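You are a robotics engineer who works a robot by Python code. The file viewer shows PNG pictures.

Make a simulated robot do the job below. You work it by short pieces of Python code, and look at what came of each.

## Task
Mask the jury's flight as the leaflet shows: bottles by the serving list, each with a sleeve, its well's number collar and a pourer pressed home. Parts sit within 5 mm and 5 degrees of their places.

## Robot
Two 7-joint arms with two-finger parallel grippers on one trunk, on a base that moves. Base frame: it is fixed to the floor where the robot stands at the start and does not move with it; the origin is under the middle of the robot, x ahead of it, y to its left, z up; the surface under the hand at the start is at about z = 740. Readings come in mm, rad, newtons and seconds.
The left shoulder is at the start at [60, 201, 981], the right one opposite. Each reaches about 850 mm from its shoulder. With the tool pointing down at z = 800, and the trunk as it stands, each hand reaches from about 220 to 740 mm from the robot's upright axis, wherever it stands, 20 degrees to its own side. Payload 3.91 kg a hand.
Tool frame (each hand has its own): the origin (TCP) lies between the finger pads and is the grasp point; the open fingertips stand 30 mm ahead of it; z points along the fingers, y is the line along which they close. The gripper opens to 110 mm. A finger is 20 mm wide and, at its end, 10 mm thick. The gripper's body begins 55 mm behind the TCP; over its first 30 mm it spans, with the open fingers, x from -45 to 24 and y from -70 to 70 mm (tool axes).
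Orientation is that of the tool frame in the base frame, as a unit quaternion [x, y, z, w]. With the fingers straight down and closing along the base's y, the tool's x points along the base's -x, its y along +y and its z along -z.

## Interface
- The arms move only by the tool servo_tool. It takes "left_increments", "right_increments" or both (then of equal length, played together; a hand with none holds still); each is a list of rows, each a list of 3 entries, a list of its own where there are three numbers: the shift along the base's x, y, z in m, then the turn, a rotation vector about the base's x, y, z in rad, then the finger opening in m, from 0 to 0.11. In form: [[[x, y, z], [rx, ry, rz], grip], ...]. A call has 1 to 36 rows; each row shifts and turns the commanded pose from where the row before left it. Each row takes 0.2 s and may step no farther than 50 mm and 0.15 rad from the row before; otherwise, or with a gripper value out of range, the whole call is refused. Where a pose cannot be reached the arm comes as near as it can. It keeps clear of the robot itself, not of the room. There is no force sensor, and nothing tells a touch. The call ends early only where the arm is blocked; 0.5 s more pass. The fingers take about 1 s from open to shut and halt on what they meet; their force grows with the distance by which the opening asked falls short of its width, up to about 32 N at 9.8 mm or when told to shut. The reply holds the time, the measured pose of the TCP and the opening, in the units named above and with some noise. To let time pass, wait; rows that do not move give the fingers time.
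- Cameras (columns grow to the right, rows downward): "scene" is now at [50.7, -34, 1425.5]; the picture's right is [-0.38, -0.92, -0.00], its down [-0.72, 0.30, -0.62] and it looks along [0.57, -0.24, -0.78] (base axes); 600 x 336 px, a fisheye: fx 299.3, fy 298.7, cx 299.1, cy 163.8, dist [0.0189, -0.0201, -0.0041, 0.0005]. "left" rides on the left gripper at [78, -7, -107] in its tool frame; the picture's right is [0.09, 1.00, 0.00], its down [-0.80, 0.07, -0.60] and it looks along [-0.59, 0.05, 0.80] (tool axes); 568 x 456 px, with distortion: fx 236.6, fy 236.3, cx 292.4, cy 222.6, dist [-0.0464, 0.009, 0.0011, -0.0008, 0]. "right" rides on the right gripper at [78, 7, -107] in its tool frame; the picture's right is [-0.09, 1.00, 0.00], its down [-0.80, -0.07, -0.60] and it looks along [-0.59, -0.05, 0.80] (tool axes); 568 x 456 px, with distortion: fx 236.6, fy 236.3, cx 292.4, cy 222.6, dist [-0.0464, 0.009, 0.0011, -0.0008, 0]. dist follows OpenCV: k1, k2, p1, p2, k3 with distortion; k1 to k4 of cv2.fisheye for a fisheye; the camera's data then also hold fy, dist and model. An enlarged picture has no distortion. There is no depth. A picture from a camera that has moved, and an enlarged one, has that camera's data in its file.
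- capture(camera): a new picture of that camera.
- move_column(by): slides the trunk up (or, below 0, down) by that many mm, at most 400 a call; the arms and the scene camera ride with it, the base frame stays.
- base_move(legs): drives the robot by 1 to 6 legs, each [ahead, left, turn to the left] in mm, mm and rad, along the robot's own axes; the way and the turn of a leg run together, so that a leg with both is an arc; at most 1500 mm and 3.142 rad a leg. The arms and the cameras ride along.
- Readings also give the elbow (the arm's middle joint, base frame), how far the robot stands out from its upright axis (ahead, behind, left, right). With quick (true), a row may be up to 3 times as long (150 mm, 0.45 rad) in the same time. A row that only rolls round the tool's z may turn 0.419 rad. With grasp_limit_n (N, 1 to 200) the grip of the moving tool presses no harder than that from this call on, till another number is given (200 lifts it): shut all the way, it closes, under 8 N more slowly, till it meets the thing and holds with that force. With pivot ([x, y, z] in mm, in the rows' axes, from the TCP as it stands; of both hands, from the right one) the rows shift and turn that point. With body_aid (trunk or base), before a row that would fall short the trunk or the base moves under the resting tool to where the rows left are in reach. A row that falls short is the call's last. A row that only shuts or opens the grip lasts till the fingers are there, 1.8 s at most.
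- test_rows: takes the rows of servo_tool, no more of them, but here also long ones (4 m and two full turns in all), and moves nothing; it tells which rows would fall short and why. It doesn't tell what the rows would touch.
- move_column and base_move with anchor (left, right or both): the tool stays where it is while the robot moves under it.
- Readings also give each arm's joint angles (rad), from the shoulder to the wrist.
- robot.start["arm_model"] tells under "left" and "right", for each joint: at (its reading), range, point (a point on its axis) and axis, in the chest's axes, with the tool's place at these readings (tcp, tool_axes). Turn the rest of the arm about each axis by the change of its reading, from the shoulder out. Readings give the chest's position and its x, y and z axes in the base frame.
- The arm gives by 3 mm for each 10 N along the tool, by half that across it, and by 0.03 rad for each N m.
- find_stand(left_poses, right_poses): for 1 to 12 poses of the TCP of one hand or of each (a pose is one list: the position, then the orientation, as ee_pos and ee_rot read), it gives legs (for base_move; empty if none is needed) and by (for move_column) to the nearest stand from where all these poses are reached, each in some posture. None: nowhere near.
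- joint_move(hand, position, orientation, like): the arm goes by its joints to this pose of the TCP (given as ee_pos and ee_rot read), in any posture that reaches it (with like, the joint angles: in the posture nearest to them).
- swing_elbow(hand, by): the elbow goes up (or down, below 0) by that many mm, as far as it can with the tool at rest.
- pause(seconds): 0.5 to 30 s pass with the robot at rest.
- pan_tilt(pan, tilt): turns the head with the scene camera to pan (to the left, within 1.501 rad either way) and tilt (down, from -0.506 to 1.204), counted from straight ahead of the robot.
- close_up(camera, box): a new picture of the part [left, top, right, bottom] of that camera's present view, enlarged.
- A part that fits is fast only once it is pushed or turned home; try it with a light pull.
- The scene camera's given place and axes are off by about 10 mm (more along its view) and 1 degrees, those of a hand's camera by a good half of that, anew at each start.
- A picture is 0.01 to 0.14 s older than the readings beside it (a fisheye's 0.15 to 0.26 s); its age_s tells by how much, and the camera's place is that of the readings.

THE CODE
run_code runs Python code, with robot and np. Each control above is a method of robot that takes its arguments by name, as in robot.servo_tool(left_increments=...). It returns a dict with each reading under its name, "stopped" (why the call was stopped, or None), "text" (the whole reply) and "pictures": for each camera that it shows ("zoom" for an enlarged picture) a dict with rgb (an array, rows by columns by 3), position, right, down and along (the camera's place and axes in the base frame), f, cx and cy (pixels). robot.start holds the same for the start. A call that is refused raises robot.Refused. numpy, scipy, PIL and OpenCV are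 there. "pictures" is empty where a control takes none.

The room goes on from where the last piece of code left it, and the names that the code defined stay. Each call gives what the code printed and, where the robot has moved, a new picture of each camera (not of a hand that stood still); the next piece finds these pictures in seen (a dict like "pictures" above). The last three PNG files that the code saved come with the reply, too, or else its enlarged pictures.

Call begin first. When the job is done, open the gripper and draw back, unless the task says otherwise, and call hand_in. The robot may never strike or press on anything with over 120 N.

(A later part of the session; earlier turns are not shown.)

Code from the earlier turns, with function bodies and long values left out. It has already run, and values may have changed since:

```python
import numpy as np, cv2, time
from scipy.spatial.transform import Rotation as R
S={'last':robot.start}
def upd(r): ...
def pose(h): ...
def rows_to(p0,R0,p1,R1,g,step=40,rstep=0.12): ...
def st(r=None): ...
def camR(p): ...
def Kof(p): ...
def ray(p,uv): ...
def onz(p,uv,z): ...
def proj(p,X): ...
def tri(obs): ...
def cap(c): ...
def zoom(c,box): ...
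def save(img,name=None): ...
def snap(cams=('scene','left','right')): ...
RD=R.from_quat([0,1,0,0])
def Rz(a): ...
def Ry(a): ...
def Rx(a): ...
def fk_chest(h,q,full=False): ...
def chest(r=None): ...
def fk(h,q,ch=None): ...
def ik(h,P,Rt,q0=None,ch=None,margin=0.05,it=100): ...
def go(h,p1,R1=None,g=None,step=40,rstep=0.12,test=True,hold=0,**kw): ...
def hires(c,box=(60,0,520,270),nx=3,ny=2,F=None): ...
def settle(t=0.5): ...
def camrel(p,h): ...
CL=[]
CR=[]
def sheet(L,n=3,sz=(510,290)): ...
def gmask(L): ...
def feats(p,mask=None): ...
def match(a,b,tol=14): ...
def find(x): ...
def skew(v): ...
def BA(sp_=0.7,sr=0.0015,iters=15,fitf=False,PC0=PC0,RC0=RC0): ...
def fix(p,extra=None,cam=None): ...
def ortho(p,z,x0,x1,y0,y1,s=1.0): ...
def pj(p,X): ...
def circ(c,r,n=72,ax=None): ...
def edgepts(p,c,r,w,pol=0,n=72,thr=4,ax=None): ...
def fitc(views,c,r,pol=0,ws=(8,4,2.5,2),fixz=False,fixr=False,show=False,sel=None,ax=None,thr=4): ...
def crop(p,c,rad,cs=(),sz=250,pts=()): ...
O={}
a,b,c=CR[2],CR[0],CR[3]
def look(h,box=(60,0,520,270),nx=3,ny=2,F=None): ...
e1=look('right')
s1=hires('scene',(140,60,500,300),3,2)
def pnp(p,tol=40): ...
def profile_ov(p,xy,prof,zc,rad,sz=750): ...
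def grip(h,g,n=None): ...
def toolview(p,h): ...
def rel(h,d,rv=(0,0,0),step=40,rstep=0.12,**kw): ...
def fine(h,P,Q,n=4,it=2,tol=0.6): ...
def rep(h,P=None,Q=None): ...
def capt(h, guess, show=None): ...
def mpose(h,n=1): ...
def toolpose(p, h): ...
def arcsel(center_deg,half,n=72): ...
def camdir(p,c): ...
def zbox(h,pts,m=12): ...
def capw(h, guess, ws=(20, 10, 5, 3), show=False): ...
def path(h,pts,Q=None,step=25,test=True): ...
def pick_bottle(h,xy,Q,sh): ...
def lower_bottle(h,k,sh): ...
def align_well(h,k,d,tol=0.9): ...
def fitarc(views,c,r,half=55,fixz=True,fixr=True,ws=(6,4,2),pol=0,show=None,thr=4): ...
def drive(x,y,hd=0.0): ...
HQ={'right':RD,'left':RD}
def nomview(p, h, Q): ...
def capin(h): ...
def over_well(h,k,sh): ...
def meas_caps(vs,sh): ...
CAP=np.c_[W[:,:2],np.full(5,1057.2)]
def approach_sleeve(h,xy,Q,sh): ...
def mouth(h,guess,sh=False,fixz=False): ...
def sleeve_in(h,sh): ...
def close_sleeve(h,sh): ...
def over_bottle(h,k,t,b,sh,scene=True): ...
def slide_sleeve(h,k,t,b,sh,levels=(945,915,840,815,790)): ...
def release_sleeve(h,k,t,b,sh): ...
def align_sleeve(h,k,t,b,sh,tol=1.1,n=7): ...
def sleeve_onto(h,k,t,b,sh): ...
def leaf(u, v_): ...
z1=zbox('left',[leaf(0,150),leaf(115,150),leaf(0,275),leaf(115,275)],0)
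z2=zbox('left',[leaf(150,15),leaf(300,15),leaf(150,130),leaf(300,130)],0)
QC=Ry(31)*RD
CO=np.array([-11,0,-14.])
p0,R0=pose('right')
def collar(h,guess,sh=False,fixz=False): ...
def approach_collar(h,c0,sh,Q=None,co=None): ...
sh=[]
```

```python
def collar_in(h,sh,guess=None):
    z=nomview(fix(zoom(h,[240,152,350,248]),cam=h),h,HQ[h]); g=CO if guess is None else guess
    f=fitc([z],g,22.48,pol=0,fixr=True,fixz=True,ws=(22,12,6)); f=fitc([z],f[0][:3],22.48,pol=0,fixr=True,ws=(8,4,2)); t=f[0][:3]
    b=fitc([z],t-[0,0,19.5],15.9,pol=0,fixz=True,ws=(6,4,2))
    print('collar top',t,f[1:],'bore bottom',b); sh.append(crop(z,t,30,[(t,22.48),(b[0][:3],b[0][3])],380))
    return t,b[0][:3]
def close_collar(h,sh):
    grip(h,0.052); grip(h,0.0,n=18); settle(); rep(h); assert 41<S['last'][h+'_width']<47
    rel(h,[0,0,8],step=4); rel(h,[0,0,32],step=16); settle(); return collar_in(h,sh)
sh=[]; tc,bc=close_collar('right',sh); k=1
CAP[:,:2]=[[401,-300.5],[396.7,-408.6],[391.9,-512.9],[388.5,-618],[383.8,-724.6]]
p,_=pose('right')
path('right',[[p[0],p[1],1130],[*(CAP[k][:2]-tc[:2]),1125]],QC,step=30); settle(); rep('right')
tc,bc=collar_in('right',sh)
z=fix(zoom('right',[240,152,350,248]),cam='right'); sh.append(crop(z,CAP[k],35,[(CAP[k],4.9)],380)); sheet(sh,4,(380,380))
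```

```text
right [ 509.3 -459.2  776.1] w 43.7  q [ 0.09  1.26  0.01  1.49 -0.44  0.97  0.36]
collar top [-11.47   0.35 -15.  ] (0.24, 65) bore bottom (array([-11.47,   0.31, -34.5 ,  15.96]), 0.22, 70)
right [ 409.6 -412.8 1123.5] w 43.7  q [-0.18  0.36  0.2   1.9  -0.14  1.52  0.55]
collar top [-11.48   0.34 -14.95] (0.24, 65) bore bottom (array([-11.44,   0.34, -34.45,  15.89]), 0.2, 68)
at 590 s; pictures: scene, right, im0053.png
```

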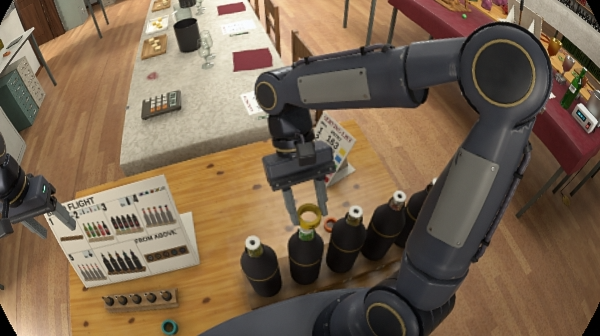

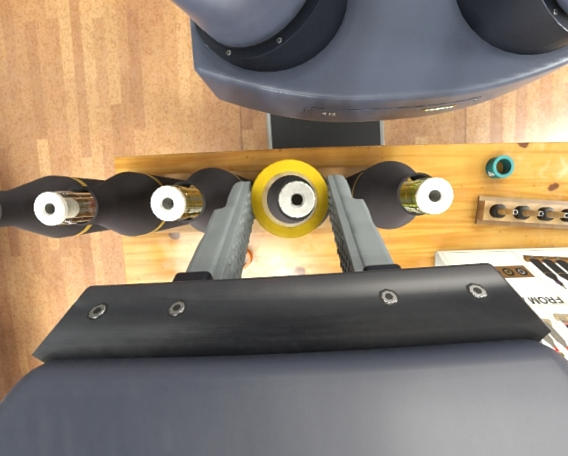

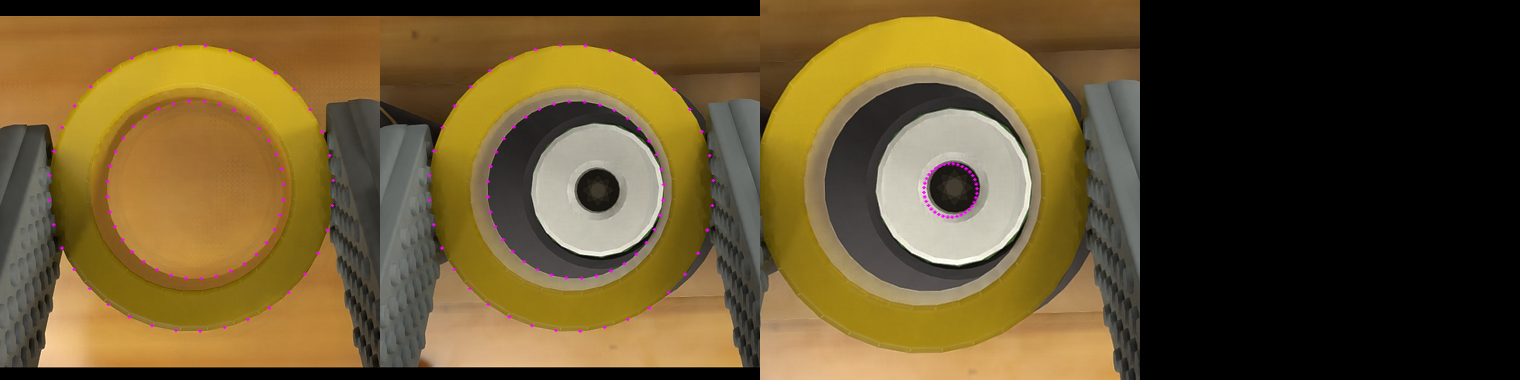

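```python
def bore_view(h,k,bc,sh):
    z=fix(zoom(h,[240,152,350,248]),cam=h); p,Rt=toolpose(z,h); Rn=Rt@HQ[h].inv().as_matrix(); bot=p+Rn@bc
    f=fitc([z],CAP[k],4.85,pol=1,fixr=True,fixz=True,ws=(22,12,6,3,2),thr=8)
    d=f[0][:2]-bot[:2]; print('bottom z %.1f'%bot[2],'cap-CAP',f[0][:2]-CAP[k][:2],f[1:],'=> move',d,'tilt mrad',1000*R.from_matrix(Rn).as_rotvec())
    sh.append(crop(z,bot,33,[(f[0][:3],4.85),(bot,15.9)],300)); assert f[1]<1.2 and f[2]>50
    return d,bot[2],R.from_matrix(Rn).as_rotvec()
def collar_onto(h,k,tc,bc,sh):
    d,zb,rv=bore_view(h,k,bc,sh); assert np.abs(d).max()<9
    rel(h,[d[0],d[1],1063.0-zb],-rv,step=8); settle()
    for i in range(8):
        d,zb,rv=bore_view(h,k,bc,sh)
        if np.linalg.norm(d)<0.6: break
        assert np.abs(d).max()<5; rel(h,[*(0.8*d),0.5*(1062.5-zb)]); settle()
    else: print('not aligned'); return False
    for zt in (1053,1042):
        rel(h,[0,0,zt-zb],step=2.5); settle(); t2,b2=collar_in(h,sh,tc); d,zb,rv=bore_view(h,k,bc,sh)
        if np.abs(t2-tc).max()>1.2 or zb>zt+3.5: print('HELD UP',t2-tc,zb); return False
    rel(h,[0.6*d[0],0.6*d[1],1029-zb],step=3); settle(); collar_in(h,sh,tc); bore_view(h,k,bc,sh)
    grip(h,0.051); grip(h,0.062); settle(); rel(h,[0,0,70],step=18); settle()
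    c_,p,Rt,q=collar(h,np.r_[CAP[k][:2],1048],sh); print('collar at',c_,c_-CAP[k],q)
    return True
sh=[]; print(collar_onto('right',1,tc,bc,sh)); sheet(sh[-10:],5,(300,300))
```

```text
bottom z 1088.5 cap-CAP [-0.51  0.53] (0.25, 68) => move [0.16 3.46] tilt mrad [ 1.5  -0.97 -0.12]
bottom z 1067.1 cap-CAP [0.54 0.78] (0.26, 29) => move [ 0.61 -2.42] tilt mrad [-0.17  0.26  2.19]
Traceback (most recent call last):
  File "code66", line 23, in <module>
    sh=[]; print(collar_onto('right',1,tc,bc,sh)); sheet(sh[-10:],5,(300,300))
                 ~~~~~~~~~~~^^^^^^^^^^^^^^^^^^^^
  File "code66", line 12, in collar_onto
    d,zb,rv=bore_view(h,k,bc,sh)
            ~~~~~~~~~^^^^^^^^^^^
  File "code66", line 6, in bore_view
    sh.append(crop(z,bot,33,[(f[0][:3],4.85),(bot,15.9)],300)); assert f[1]<1.2 and f[2]>50
                                                                       ^^^^^^^^^^^^^^^^^^^^
AssertionError
at 591 s; pictures: scene, right, 1247_zoom.png, 1250_zoom.png
```

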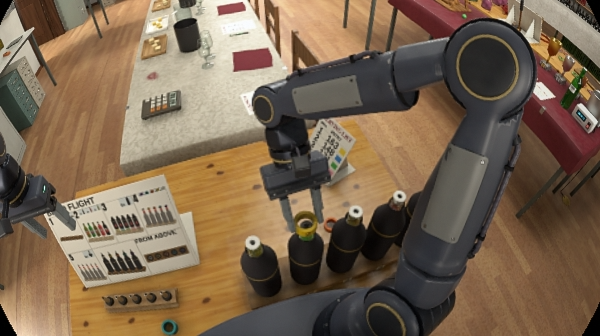

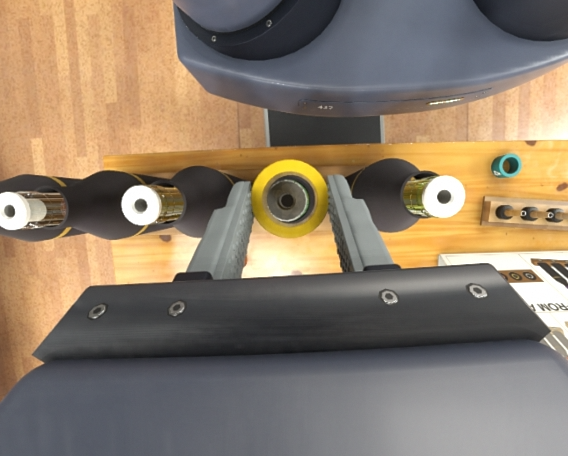

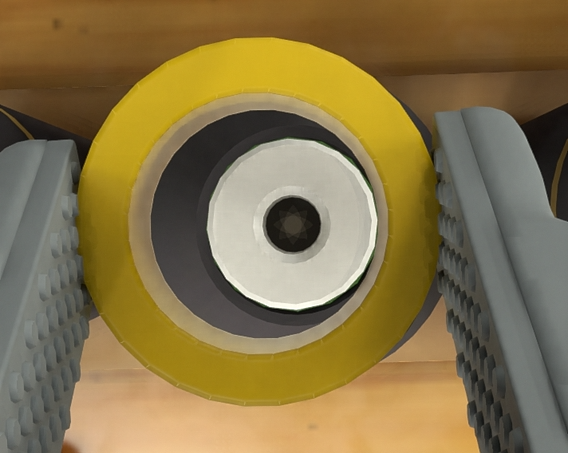

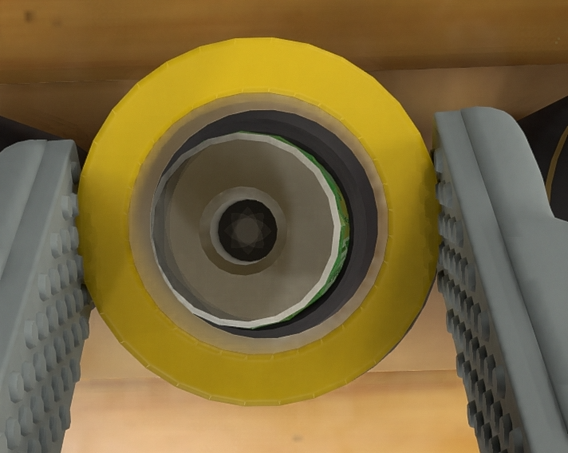

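```python
def bore_view(h,k,bc,sh):
    z=fix(zoom(h,[240,152,350,248]),cam=h); p,Rt=toolpose(z,h); Rn=Rt@HQ[h].inv().as_matrix(); bot=p+Rn@bc
    f=fitc([z],CAP[k],4.85,pol=1,fixr=True,fixz=True,ws=(18,12,6,4,3),thr=1.5)
    d=f[0][:2]-bot[:2]; print('bottom z %.1f'%bot[2],'cap-CAP',f[0][:2]-CAP[k][:2],f[1:],'=> move',d,'tilt mrad',1000*R.from_matrix(Rn).as_rotvec())
    sh.append(crop(z,bot,33,[(f[0][:3],4.85),(bot,15.9)],300)); assert f[1]<1.2 and f[2]>40
    return d,bot[2],R.from_matrix(Rn).as_rotvec()
sh=[]; print(collar_onto('right',1,tc,bc,sh)); sheet(sh[-10:],5,(300,300))
```

```text
bottom z 1067.1 cap-CAP [0.53 0.78] (0.31, 39) => move [ 0.59 -2.42] tilt mrad [-0.17  0.26  2.19]
Traceback (most recent call last):
  File "code67", line 8, in <module>
    sh=[]; print(collar_onto('right',1,tc,bc,sh)); sheet(sh[-10:],5,(300,300))
                 ~~~~~~~~~~~^^^^^^^^^^^^^^^^^^^^
  File "code66", line 9, in collar_onto
    d,zb,rv=bore_view(h,k,bc,sh); assert np.abs(d).max()<9
            ~~~~~~~~~^^^^^^^^^^^
  File "code67", line 6, in bore_view
    sh.append(crop(z,bot,33,[(f[0][:3],4.85),(bot,15.9)],300)); assert f[1]<1.2 and f[2]>40
                                                                       ^^^^^^^^^^^^^^^^^^^^
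AssertionError
at 591 s; pictures: 1252_zoom.png
```

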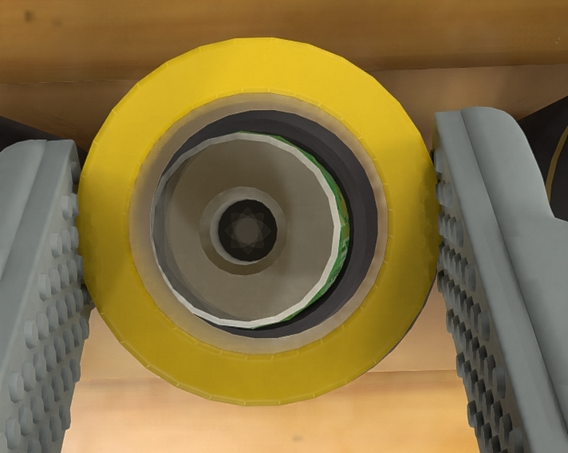

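```python
def bore_view(h,k,bc,sh):
    z=fix(zoom(h,[240,152,350,248]),cam=h); p,Rt=toolpose(z,h); Rn=Rt@HQ[h].inv().as_matrix(); bot=p+Rn@bc
    f=fitc([z],CAP[k],4.5,pol=1,fixr=True,fixz=True,ws=(18,12),thr=1.5)
    f=fitc([z],f[0][:3],4.5,pol=1,fixr=False,fixz=True,ws=(6,4,3),thr=1.5)
    d=f[0][:2]-bot[:2]; print('bottom z %.1f'%bot[2],'cap-CAP',f[0][:2]-CAP[k][:2],'r %.2f'%f[0][3],f[1:],'=> move',d,'tilt mrad',1000*R.from_matrix(Rn).as_rotvec())
    sh.append(crop(z,bot,33,[(f[0][:3],f[0][3]),(bot,15.9)],300)); assert f[1]<1.2 and f[2]>40 and 4<f[0][3]<5.3
    return d,bot[2],R.from_matrix(Rn).as_rotvec()
sh=[]
try: print(collar_onto('right',1,tc,bc,sh))
finally: sheet(sh[-10:],5,(300,300))
```

```text
bottom z 1067.1 cap-CAP [0.54 0.37] r 4.53 (0.36, 72) => move [ 0.61 -2.83] tilt mrad [-0.17  0.26  2.19]
bottom z 1062.2 cap-CAP [0.46 0.13] r 4.53 (0.24, 72) => move [-0.29 -0.13] tilt mrad [ 0.81 -2.29  0.58]
collar top [-11.47   0.34 -14.95] (0.23, 66) bore bottom (array([-11.44,   0.36, -34.45,  15.89]), 0.21, 72)
bottom z 1053.1 cap-CAP [0.53 1.03] r 4.53 (0.24, 72) => move [-0.53 -0.05] tilt mrad [ 0.33 -1.18 -0.03]
collar top [-11.48   0.34 -14.95] (0.21, 66) bore bottom (array([-11.36,   0.06, -34.45,  15.67]), 0.43, 50)
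bottom z 1041.3 cap-CAP [-0.33  0.07] r 4.48 (0.24, 72) => move [0.15 0.31] tilt mrad [-0.96 -0.29  1.45]
collar top [-11.48   0.35 -14.96] (0.24, 65) bore bottom (array([-11.91,  -0.75, -34.46,  16.29]), 0.33, 18)
bottom z 1029.3 cap-CAP [ 0.38 -0.04] r 4.44 (0.32, 72) => move [-0.74 -0.34] tilt mrad [-0.18  2.13  0.74]
collar at [ 397.57 -406.7  1048.71] [ 0.87  1.9  -8.49] (0.24, 72)
True
at 601 s; pictures: scene, right, im0054.png
```

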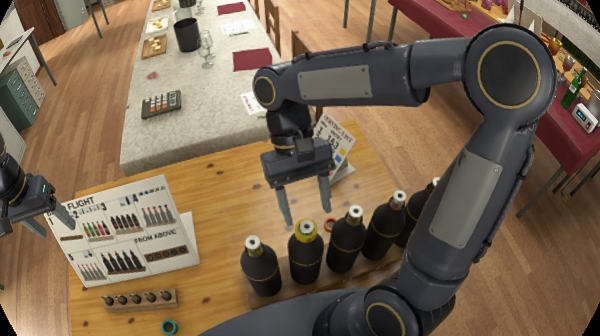

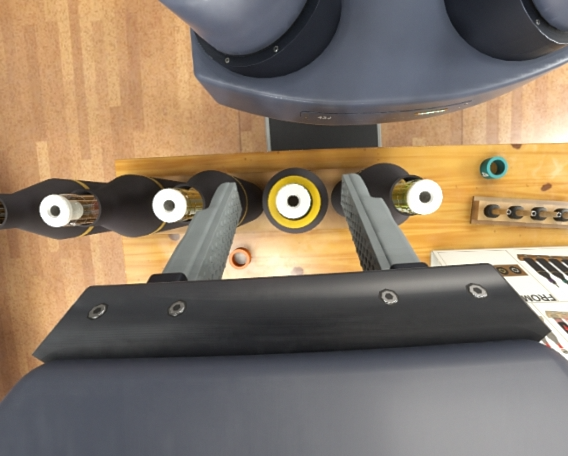

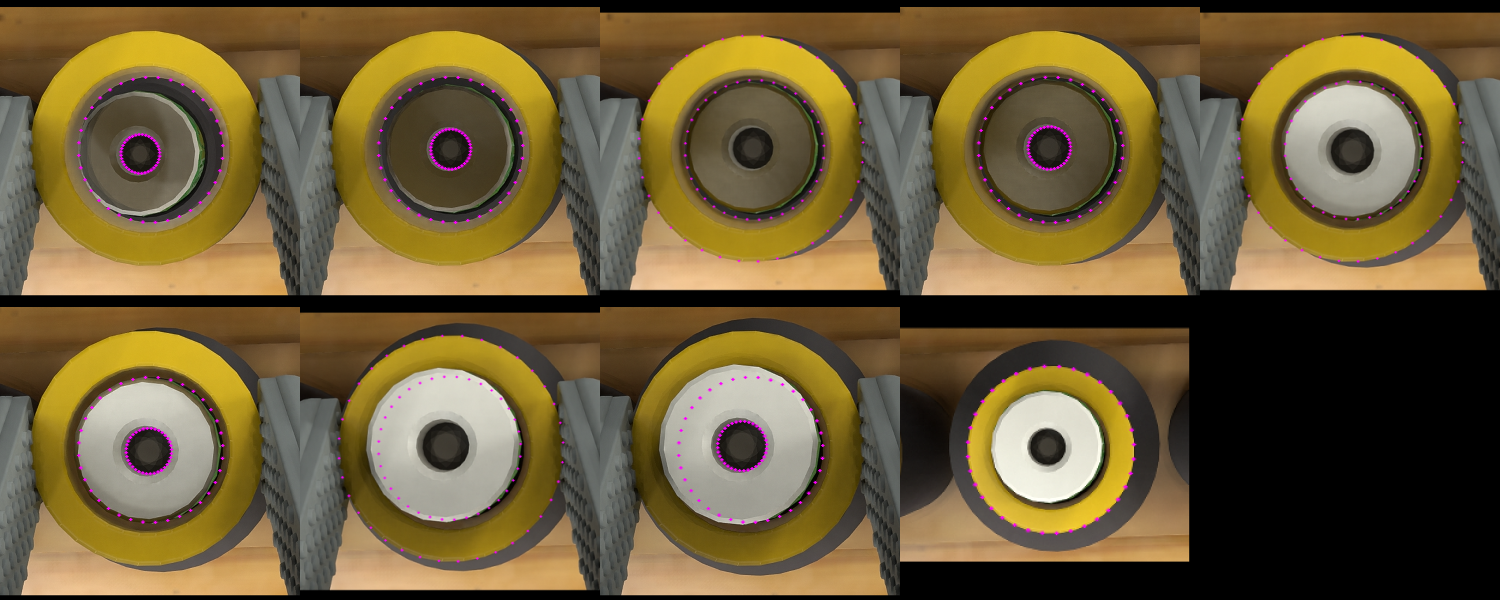

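```python
def bore_view(h,k,bc,sh):
    z=fix(zoom(h,[240,152,350,248]),cam=h); p,Rt=toolpose(z,h); Rn=Rt@HQ[h].inv().as_matrix(); bot=p+Rn@bc
    g=np.r_[CAP[k][:2],1046]
    f=fitc([z],g,4.85,pol=1,fixr=True,fixz=True,ws=(18,12),thr=1.5)
    f=fitc([z],f[0][:3],4.85,pol=1,fixr=False,fixz=True,ws=(6,4,3),thr=1.5)
    d=f[0][:2]-bot[:2]; print('bottom z %.1f'%bot[2],'cap-CAP',f[0][:2]-CAP[k][:2],'r %.2f'%f[0][3],f[1:],'=> move',d,'tilt mrad',1000*R.from_matrix(Rn).as_rotvec())
    sh.append(crop(z,bot,33,[(f[0][:3],f[0][3]),(bot,15.9)],300)); assert f[1]<1.2 and f[2]>40 and 4.3<f[0][3]<5.6
    return d,bot[2],R.from_matrix(Rn).as_rotvec()
sh=[]; k=2
try:
    path('right',[[*(O['c3'][:2]-CO[:2]),1130],[*(O['c3'][:2]-CO[:2]),900]],QC,step=25); settle(); st()
    approach_collar('right',O['c3'],sh); tc,bc=close_collar('right',sh)
    p,_=pose('right'); path('right',[[p[0],p[1],1130],[*(CAP[k][:2]-tc[:2]),1118]],QC,step=30); settle(); rep('right')
    tc,bc=collar_in('right',sh); print(collar_onto('right',k,tc,bc,sh))
finally: sheet(sh[-10:],5,(300,300))
```

```text
left [483.7, 69.1, 1188.9] z [-0.    0.01 -1.  ] y [0.   1.   0.01] w 69.9 q [0.049, 0.003, -0.131, 1.728, -0.358, 1.358, -0.112] el [180.9, 34.7, 1463.0]
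right [521.9, -538.4, 899.7] z [-0.51 -0.   -0.86] y [-0.  1.  0.] w 61.5 q [0.18, 0.916, 0.035, 1.583, -0.44, 1.196, 0.218] el [437.8, -604.5, 1319.4]
base [117.8, -288.1, 0.001] chest [118.1, -282.7, 1143.0] t 606.0 stopped None
hover [ 513.04 -539.15  759.5 ] [ 522.5  -537.97  901.29] (0.31, 39)
Traceback (most recent call last):
  File "code69", line 13, in <module>
    approach_collar('right',O['c3'],sh); tc,bc=close_collar('right',sh)
    ~~~~~~~~~~~~~~~^^^^^^^^^^^^^^^^^^^^
  File "code64", line 10, in approach_collar
    c_,p,Rt,q=collar(h,top,sh,True); print('hover',c_,p,q); assert np.abs(c_-top).max()<5 and q[1]>40
                                                                   ^^^^^^^^^^^^^^^^^^^^^^^^^^^^^^^^^^
AssertionError
at 606 s; pictures: scene, right, im0055.png
```

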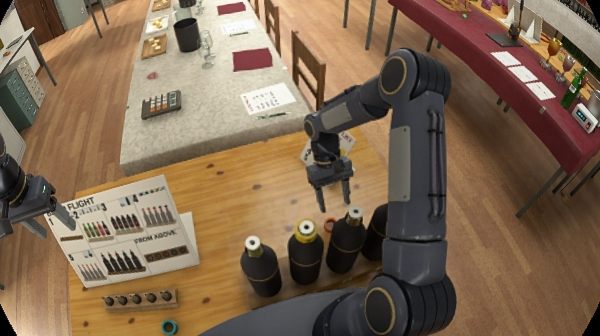

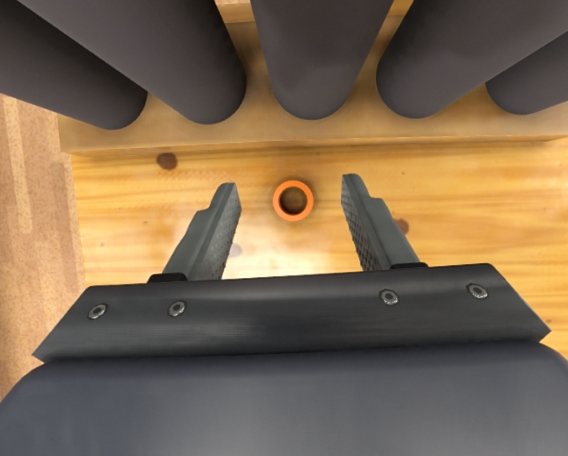

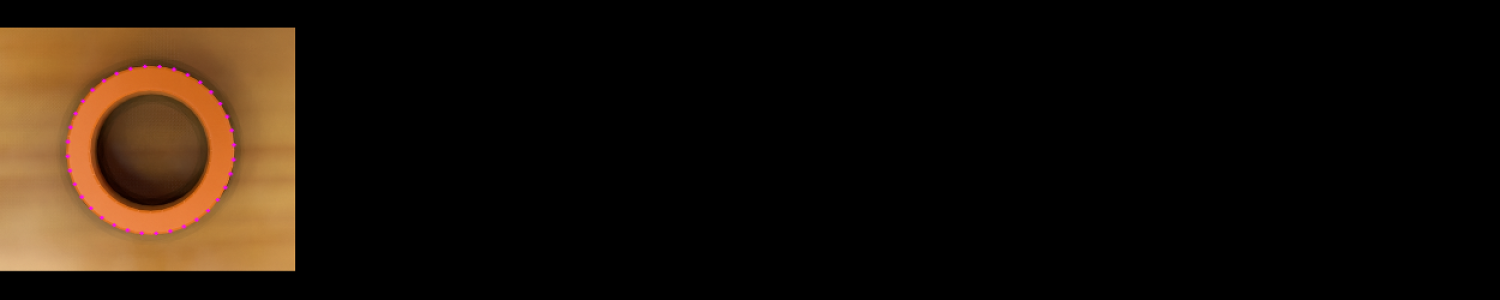

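```python
def approach_collar(h,c0,sh,Q=None,co=None):
    Q=Q if Q is not None else HQ[h]; co=CO if co is None else co
    top=np.array(c0,float)
    c_,p,Rt,q=collar(h,top,sh); print('hover',c_,p,q); assert np.abs(c_-top).max()<6 and q[1]>40
    top[:2]=c_[:2]; rel(h,top-co+[0,0,30]-p,(Q*R.from_matrix(Rt).inv()).as_rotvec(),step=20); settle()
    c_,p,Rt,q=collar(h,top,sh); print('mid',c_,p,q); assert np.abs(c_-top).max()<4 and q[1]>40
    rel(h,c_-co+[0,0,1.5]-p,step=6); settle()
    for i in range(4):
        c_,p,Rt,q=collar(h,top,sh); d=c_-co-p; print('low',c_,d,q)
        if np.abs(d[:2]).max()<1.2 and -2.0<d[2]<0.8: break
        assert np.abs(d).max()<7; rel(h,0.75*d); settle()
sh=[]; k=2
try:
    approach_collar('right',O['c3'],sh); st(); tc,bc=close_collar('right',sh)
    p,_=pose('right'); path('right',[[p[0],p[1],1130],[*(CAP[k][:2]-tc[:2]),1118]],QC,step=30); settle(); rep('right')
    tc,bc=collar_in('right',sh); print(collar_onto('right',k,tc,bc,sh))
finally: sheet(sh[:4]+sh[-6:],5,(300,300))
```

```text
hover [ 513.15 -539.24  761.29] [ 522.5  -537.97  901.29] (0.23, 72)
mid [ 513.17 -540.72  760.64] [ 528.22 -542.47  805.51] (0.24, 72)
low [ 513.61 -539.28  759.82] [ 1.13  0.24 -0.49] (0.24, 72)
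left [483.7, 69.1, 1188.9] z [-0.    0.01 -1.  ] y [0.   1.   0.01] w 69.9 q [0.049, 0.003, -0.131, 1.728, -0.358, 1.358, -0.112] el [180.9, 34.7, 1463.0]
right [522.8, -540.6, 774.9] z [-0.51 -0.   -0.86] y [-0.  1.  0.] w 61.5 q [0.237, 1.227, -0.021, 1.426, -0.483, 1.021, 0.209] el [487.6, -594.3, 1224.3]
base [117.8, -288.1, 0.001] chest [118.2, -282.7, 1143.0] t 609.6 stopped None
right [ 522.6 -539.8  774.6] w 44.0  q [ 0.24  1.23 -0.02  1.42 -0.48  1.03  0.21]
collar top [-10.09   0.36 -13.81] (0.22, 67) bore bottom (array([-10.15,   0.36, -33.31,  15.97]), 0.21, 72)
right [ 398.1 -513.  1115.7] w 44.0  q [ 0.03  0.22  0.12  1.97 -0.27  1.55  0.28]
collar top [-10.09   0.36 -13.8 ] (0.24, 68) bore bottom (array([-10.14,   0.39, -33.3 ,  15.9 ]), 0.22, 69)
bottom z 1083.9 cap-CAP [ 1.18 -0.53] r 4.85 (0.23, 71) => move [4.13 0.7 ] tilt mrad [-1.9  -0.45  2.01]
bottom z 1063.2 cap-CAP [0.99 0.88] r 4.86 (0.23, 72) => move [-2.24 -0.23] tilt mrad [-1.03 -1.54  1.88]
bottom z 1061.9 cap-CAP [ 0.46 -0.07] r 4.83 (0.24, 72) => move [-0.54 -0.02] tilt mrad [-0.74 -2.56  1.47]
collar top [-10.09   0.36 -13.75] (0.25, 67) bore bottom (array([-10.13,   0.29, -33.25,  15.97]), 0.22, 59)
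bottom z 1052.9 cap-CAP [ 0.89 -0.13] r 4.81 (0.21, 72) => move [-1.07 -1.  ] tilt mrad [-1.21 -1.05  2.81]
collar top [-10.1    0.36 -13.77] (0.23, 66) bore bottom (array([-10.21,   0.29, -33.27,  15.98]), 0.33, 57)
bottom z 1043.4 cap-CAP [ 0.49 -0.08] r 4.82 (0.24, 72) => move [-0.89 -1.03] tilt mrad [-2.49  1.45 -7.31]
collar top [-10.1    0.35 -13.75] (0.24, 68) bore bottom (array([-10.45,  -0.7 , -33.25,  16.29]), 0.35, 19)
bottom z 1030.5 cap-CAP [-0.02 -0.52] r 4.87 (0.29, 72) => move [-0.71 -0.96] tilt mrad [-1.34  2.13 -4.56]
collar at [ 393.96 -511.69 1048.49] [ 2.06  1.21 -8.71] (0.23, 72)
True
at 631 s; pictures: scene, right, im0056.png
```

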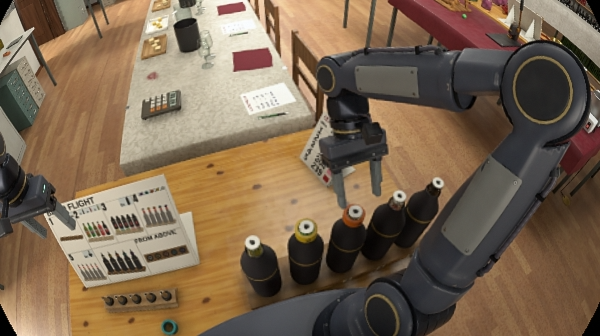

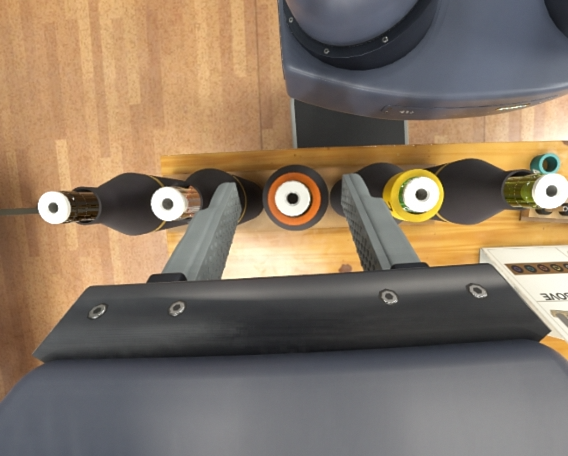

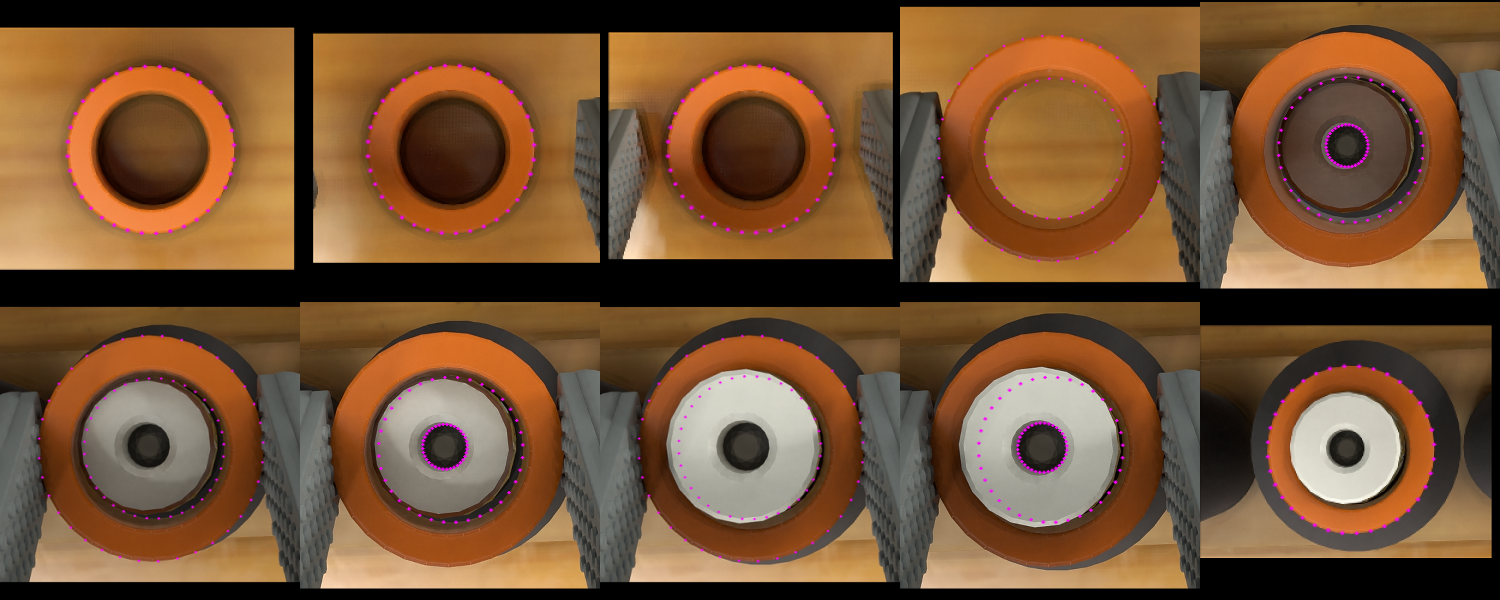

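```python
print(onz(CL[3],[(684,303),(1047,391)],745),onz(CL[3],[(677,323),(1048,412),(1025,471),(670,389)],762))
f=fitc([CL[3],CL[4],CR[5],CR[4],s1],[355.5,9.7,759.5],22.48,fixr=True); print(f); O['c4']=f[0][:3]
path('right',[[430,-480,1160]],QC); path('left',[[440,130,1190]],RD)
drive(0,-280); drive(-20,40); upd(robot.pan_tilt(pan=-0.2,tilt=0.95))
psi=-100; Q4=Rz(psi)*QC; co4=Rz(psi).apply(CO)
path('right',[([*(O['c4'][:2]-co4[:2]+[0,-30]),1120],Rz(-60)*QC),([*(O['c4'][:2]-co4[:2]),920],Q4)],step=25); settle(); st()
p0,R0=pose('right'); print(robot.test_rows(right_increments=rows_to(p0,R0,O['c4']-co4,Q4,0.062))['text'])
```

```text
[[414.2  -28.03 745.  ]
 [443.93 220.   745.  ]] [[423.53 -30.38 762.  ]
 [453.61 218.56 762.  ]
 [493.56 215.22 762.  ]
 [462.84 -34.58 762.  ]]
(array([357.33,   9.85, 759.98,  22.48]), 0.25, 308)
base [4.8, -277.7, -0.011] [4.2, -273.5, 1142.4] None []
base [-22.0, 49.2, 0.002] [-25.3, 50.7, 1143.2] None []
left [293.9, 465.2, 1189.7] z [-0. -0. -1.] y [-0.  1. -0.] w 69.9 q [0.152, -0.077, -0.244, 1.73, -0.346, 1.363, -0.344] el [8.7, 361.6, 1460.9]
right [353.8, 0.4, 919.1] z [ 0.09  0.5  -0.86] y [ 0.99 -0.17  0.  ] w 61.9 q [0.03, 0.77, 0.15, 2.159, 0.532, 0.134, 1.274] el [268.2, -240.9, 1368.3]
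base [-22.0, 49.0, 0.0] chest [-25.0, 50.4, 1143.2] t 643.0 stopped None
every row is in reach
at 643 s; pictures: scene, right, left
```

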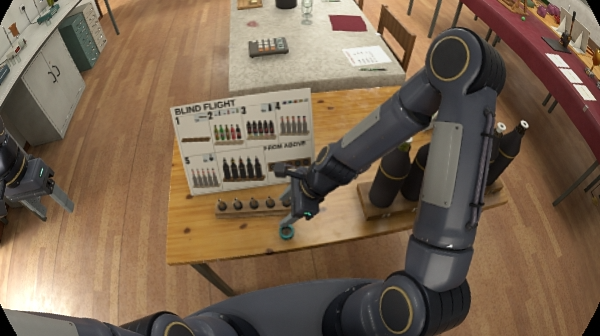

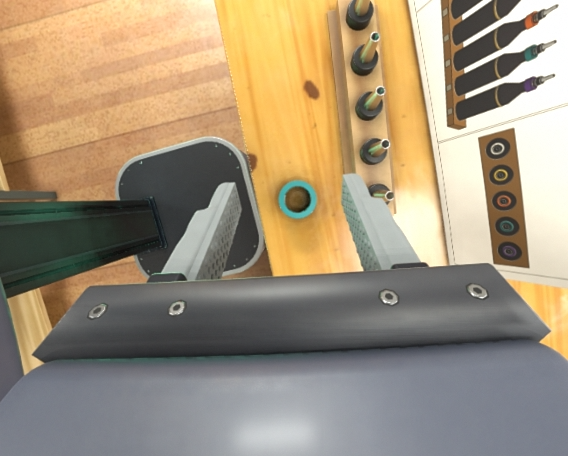

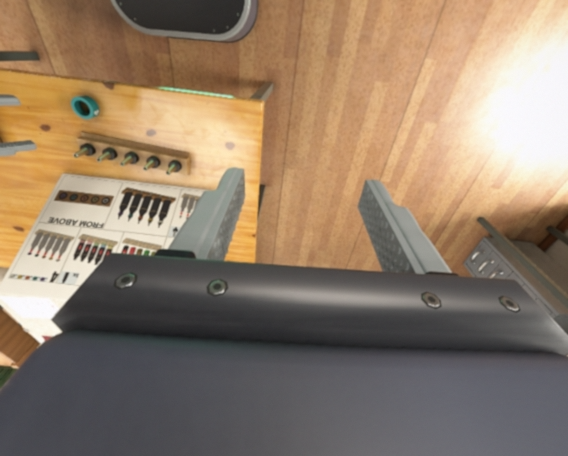

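```python
sh=[]
try:
    approach_collar('right',O['c4'],sh,Q4,co4); st(); tc,bc=close_collar('right',sh)
    p,_=pose('right'); path('right',[[p[0],p[1],920],([360,-30,1130],Rz(-60)*QC),([380,-130,1160],QC)],Q4,step=25); settle(); st()
    tc,bc=collar_in('right',sh)
finally: sheet(sh,5,(300,300))
```

```text
hover [357.82  10.29 760.74] [352.76   0.84 920.21] (0.24, 71)
mid [357.69   8.1  761.34] [355.48  -4.78 804.14] (0.24, 72)
low [357.11   8.53 760.62] [-0.85 -0.33 -1.92] (0.24, 71)
left [293.9, 465.1, 1189.8] z [-0. -0. -1.] y [-0.  1. -0.] w 69.9 q [0.152, -0.077, -0.244, 1.73, -0.346, 1.363, -0.344] el [8.1, 362.0, 1462.1]
right [358.3, -0.1, 776.0] z [ 0.09  0.51 -0.86] y [ 0.98 -0.18 -0.  ] w 61.9 q [0.319, 1.248, 0.264, 1.967, 0.4, -0.119, 1.096] el [339.6, -284.6, 1210.3]
base [-22.0, 49.0, 0.0] chest [-23.9, 48.7, 1143.4] t 646.9 stopped None
right [358.2   0.3 776.2] w 42.9  q [ 0.31  1.25  0.26  1.97  0.4  -0.12  1.1 ]
collar top [-10.13   0.34 -16.37] (0.25, 66) bore bottom (array([-10.16,   0.41, -35.87,  15.98]), 0.24, 72)
left [293.9, 465.1, 1189.8] z [-0. -0. -1.] y [-0.  1. -0.] w 69.9 q [0.15, -0.077, -0.244, 1.73, -0.346, 1.363, -0.344] el [5.2, 362.2, 1460.8]
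right [380.4, -131.9, 1158.9] z [-0.52  0.01 -0.85] y [0.01 1.   0.  ] w 42.9 q [-0.099, 0.525, 0.126, 1.436, -0.232, 1.798, 0.356] el [204.7, -234.6, 1422.6]
base [-22.0, 49.0, 0.0] chest [-24.0, 48.7, 1143.1] t 657.2 stopped None
collar top [-10.15   0.36 -16.31] (0.26, 64) bore bottom (array([-10.17,   0.42, -35.81,  15.96]), 0.24, 72)
at 657 s; pictures: scene, right, im0057.png
```

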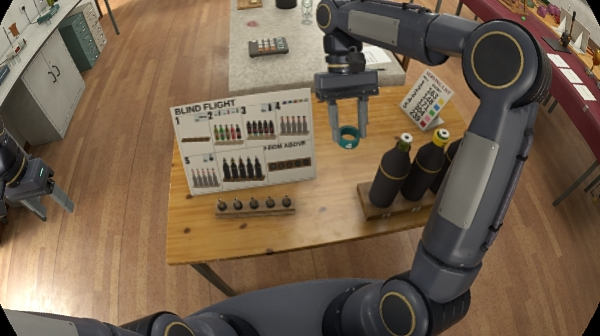

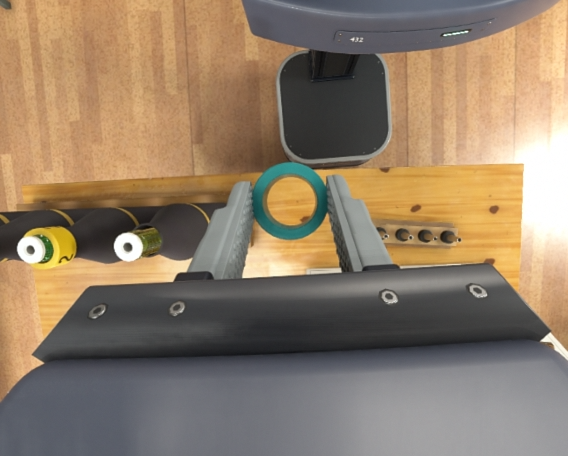

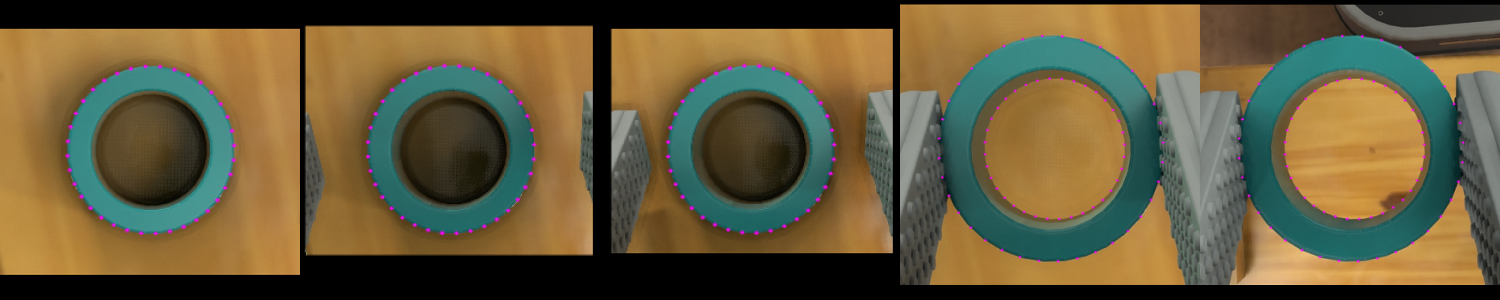

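```python
sh=[]; k=3
try:
    drive(30,-380); upd(robot.pan_tilt(pan=-0.2,tilt=0.85))
    path('right',[[*(CAP[k][:2]-tc[:2]),1120]],QC,step=20); settle(); rep('right')
    tc,bc=collar_in('right',sh,tc); print(collar_onto('right',k,tc,bc,sh))
finally: sheet(sh[-10:],5,(300,300))
```

```text
base [32.5, -378.6, 0.016] [31.1, -380.6, 1142.6] None []
right [ 399.  -617.3 1122.1] w 42.9  q [ 0.02  0.41  0.08  1.65 -0.29  1.66  0.23]
collar top [-10.15   0.35 -16.32] (0.25, 65) bore bottom (array([-10.17,   0.45, -35.82,  15.9 ]), 0.22, 72)
bottom z 1086.9 cap-CAP [-0.13 -0.37] r 5.22 (0.18, 66) => move [ 0.62 -1.27] tilt mrad [-2.05 -1.21  1.46]
bottom z 1063.3 cap-CAP [1.1  0.14] r 4.85 (0.24, 72) => move [ 1.56 -0.35] tilt mrad [ 1.53 -1.18  1.3 ]
bottom z 1061.5 cap-CAP [-0.34  0.15] r 4.83 (0.01, 72) => move [-0.36  0.59] tilt mrad [0.7  0.78 2.21]
bottom z 1061.5 cap-CAP [-0.35  0.13] r 4.83 (0.02, 72) => move [-0.36  0.57] tilt mrad [0.75 0.83 2.21]
bottom z 1061.9 cap-CAP [-1.43  0.12] r 4.84 (0.12, 72) => move [0.79 0.36] tilt mrad [ 0.72 -0.71  2.7 ]
bottom z 1062.3 cap-CAP [ 0.48 -0.83] r 4.85 (0.12, 72) => move [-0.23  0.08] tilt mrad [ 0.93 -1.56  1.83]
collar top [-10.14   0.36 -16.3 ] (0.25, 64) bore bottom (array([-10.15,   0.47, -35.8 ,  15.91]), 0.23, 66)
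bottom z 1052.5 cap-CAP [ 0.59 -0.78] r 4.82 (0.23, 72) => move [-0.49 -0.87] tilt mrad [-1.49 -0.77  1.69]
collar top [-10.15   0.35 -16.29] (0.26, 62) bore bottom (array([-10.16,   0.38, -35.79,  15.96]), 0.27, 52)
bottom z 1043.7 cap-CAP [ 0.79 -0.77] r 4.84 (0.26, 72) => move [ 0.28 -1.23] tilt mrad [-3.45 -3.39  0.6 ]
collar top [-10.14   0.35 -16.31] (0.25, 63) bore bottom (array([-10.93,  -0.46, -35.81,  16.64]), 0.48, 27)
bottom z 1028.5 cap-CAP [-0.25  0.42] r 4.80 (0.3, 71) => move [-1.23 -0.25] tilt mrad [-3.44 -1.31  3.21]
collar at [ 389.3  -618.01 1049.52] [ 0.8  -0.01 -7.68] (0.25, 72)
True
at 677 s; pictures: scene, right, left, im0058.png
```

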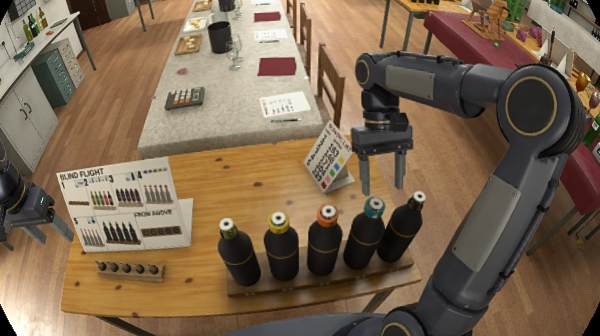

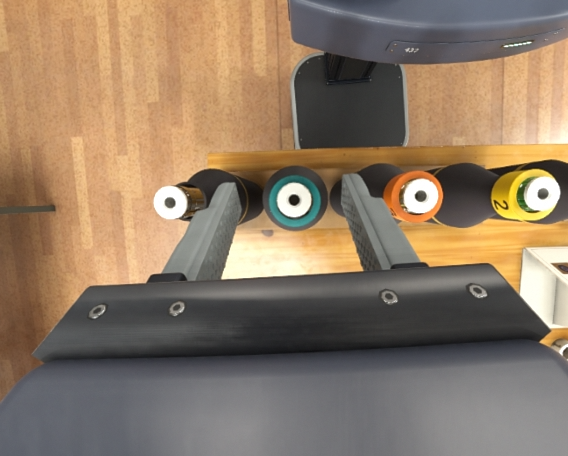

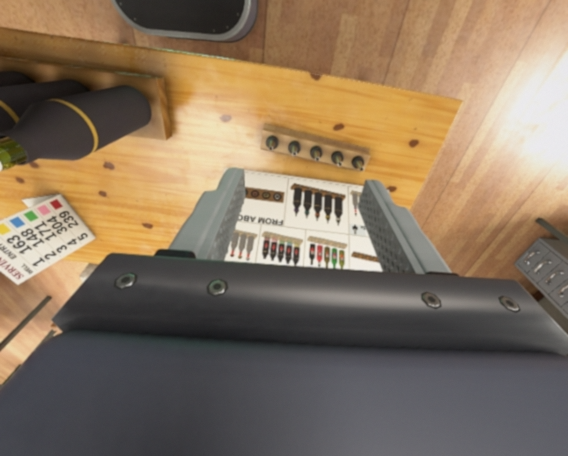

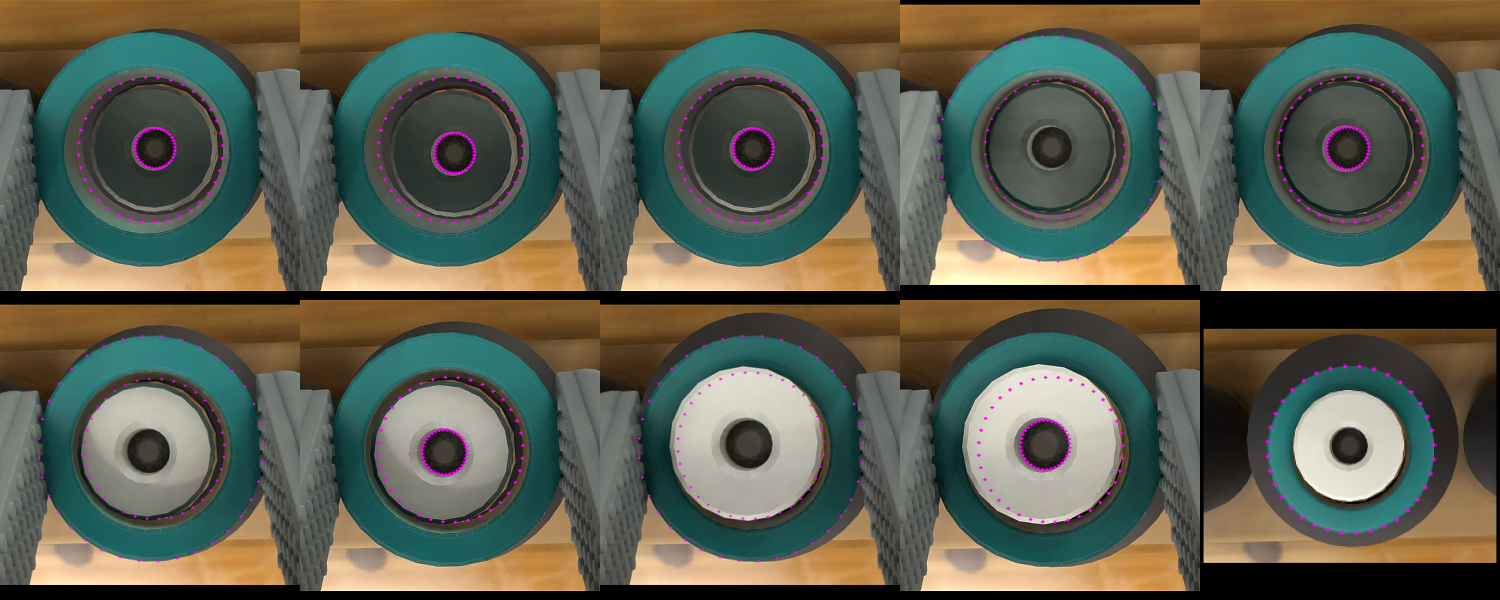

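```python
f=fitc([a,b,e1,CL[0]],[771,-26.5,760],22.48,fixr=True,ws=(10,5,3,2)); print(f); O['c1']=f[0][:3]
f=fitc([a,b,e1,CL[0]],[841,46,760],22.48,fixr=True,ws=(12,6,3,2)); print(f); O['c5']=f[0][:3]
path('right',[[400,-600,1200]],RD); path('left',[[400,-130,1200]],RD)
drive(-60,-380); drive(-60,900); upd(robot.pan_tilt(pan=0,tilt=0.8)); p_=fix(cap('scene'),cam='scene'); save(cv2.resize(p_['rgb'],None,fx=2,fy=2)); st()
```

```text
(array([774.1 , -22.53, 759.13,  22.48]), 0.24, 286)
(array([842.73,  45.97, 751.15,  22.48]), 0.52, 106)
base [-59.9, -379.9, -0.011] [-57.9, -381.2, 1143.6] None []
base [-72.9, 920.3, 0.003] [-69.7, 919.0, 1142.4] None []
left [300.2, 1165.3, 1202.4] z [ 0. -0. -1.] y [ 0.01  1.   -0.  ] w 69.9 q [-0.105, 0.038, 0.058, 1.77, -0.353, 1.4, 0.222] el [0.8, 1237.3, 1458.8]
right [298.5, 696.0, 1199.1] z [-0.  0. -1.] y [ 0.01  1.   -0.  ] w 61.9 q [-0.082, 0.042, 0.141, 1.796, -0.353, 1.398, 0.318] el [5.0, 605.9, 1458.5]
base [-72.9, 920.2, 0.003] chest [-69.7, 919.3, 1142.4] t 690.2 stopped None
at 690 s; pictures: scene, right, left, im0059.png
```

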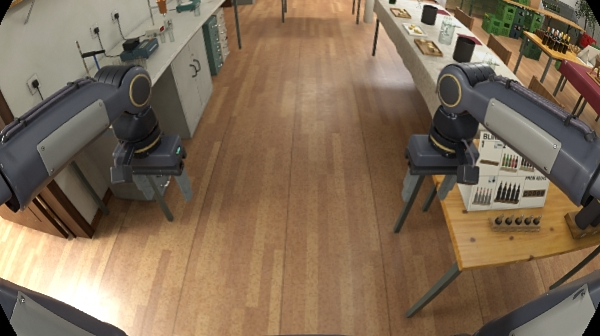

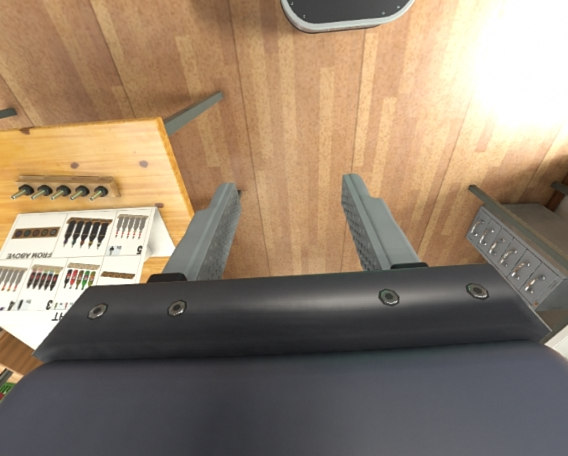

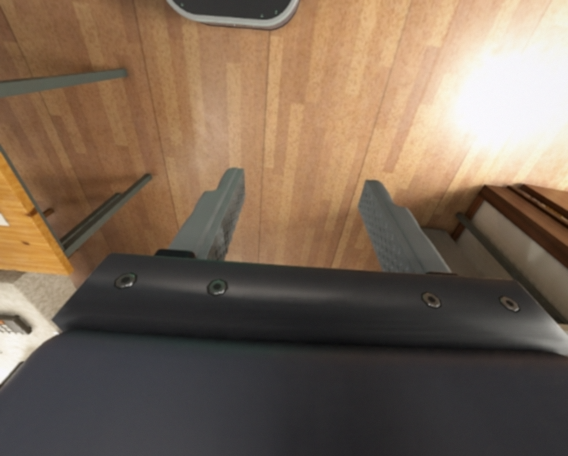

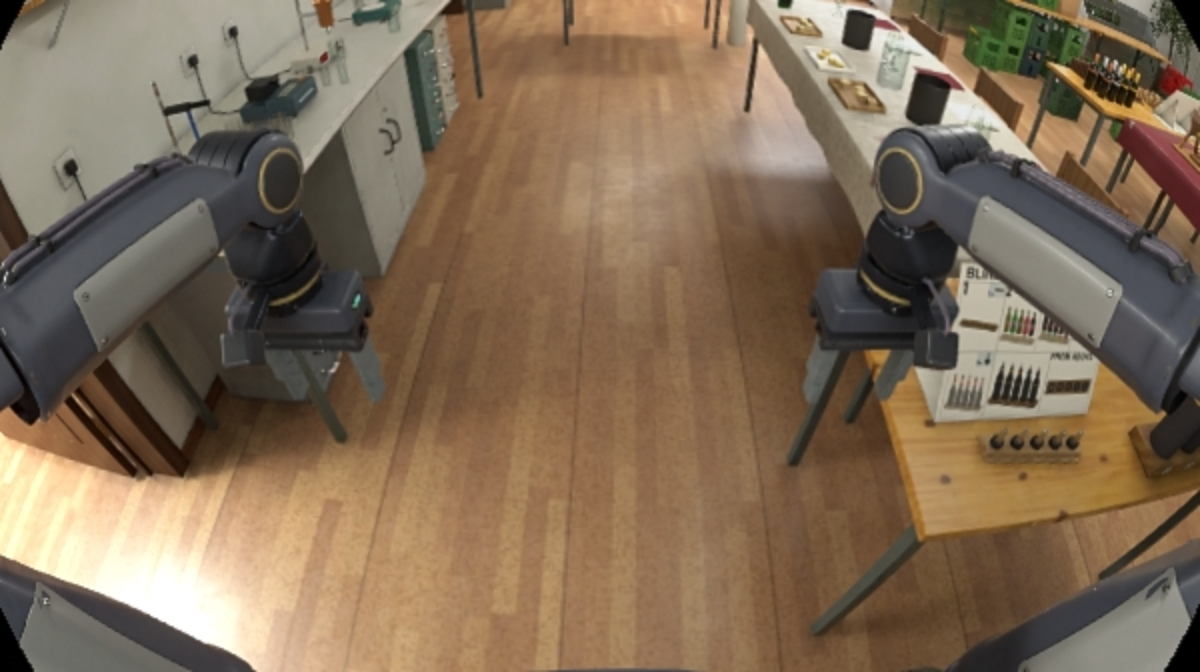

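```python
drive(1060,900); drive(1060,900,-np.pi/2); drive(1060,700,-np.pi/2); upd(robot.pan_tilt(pan=-0.25,tilt=0.9)); st()
v1=look('right'); save(v1['rgb']); print('leg',onz(v1,(765,434),0))
```

```text
base [1053.3, 887.6, -0.028] [1054.5, 885.3, 1142.4] None []
base [1066.3, 891.3, -1.54] [1065.7, 887.7, 1142.1] None []
base [1059.7, 693.5, -1.57] [1056.5, 694.1, 1142.8] None []
left [1299.6, 321.0, 1203.7] z [-0. -0. -1.] y [ 1.   -0.01 -0.  ] w 69.9 q [-0.105, 0.038, 0.058, 1.77, -0.353, 1.401, 0.222] el [1372.9, 625.3, 1460.5]
right [832.0, 327.4, 1202.4] z [-0.  0. -1.] y [ 1.   -0.01 -0.  ] w 61.9 q [-0.084, 0.04, 0.143, 1.796, -0.353, 1.398, 0.318] el [740.9, 622.4, 1461.0]
base [1059.7, 693.6, -1.57] chest [1056.5, 694.1, 1142.8] t 703.7 stopped None
leg [803.38  44.48   0.  ]
at 704 s; pictures: scene, right, left, im0060.png
```

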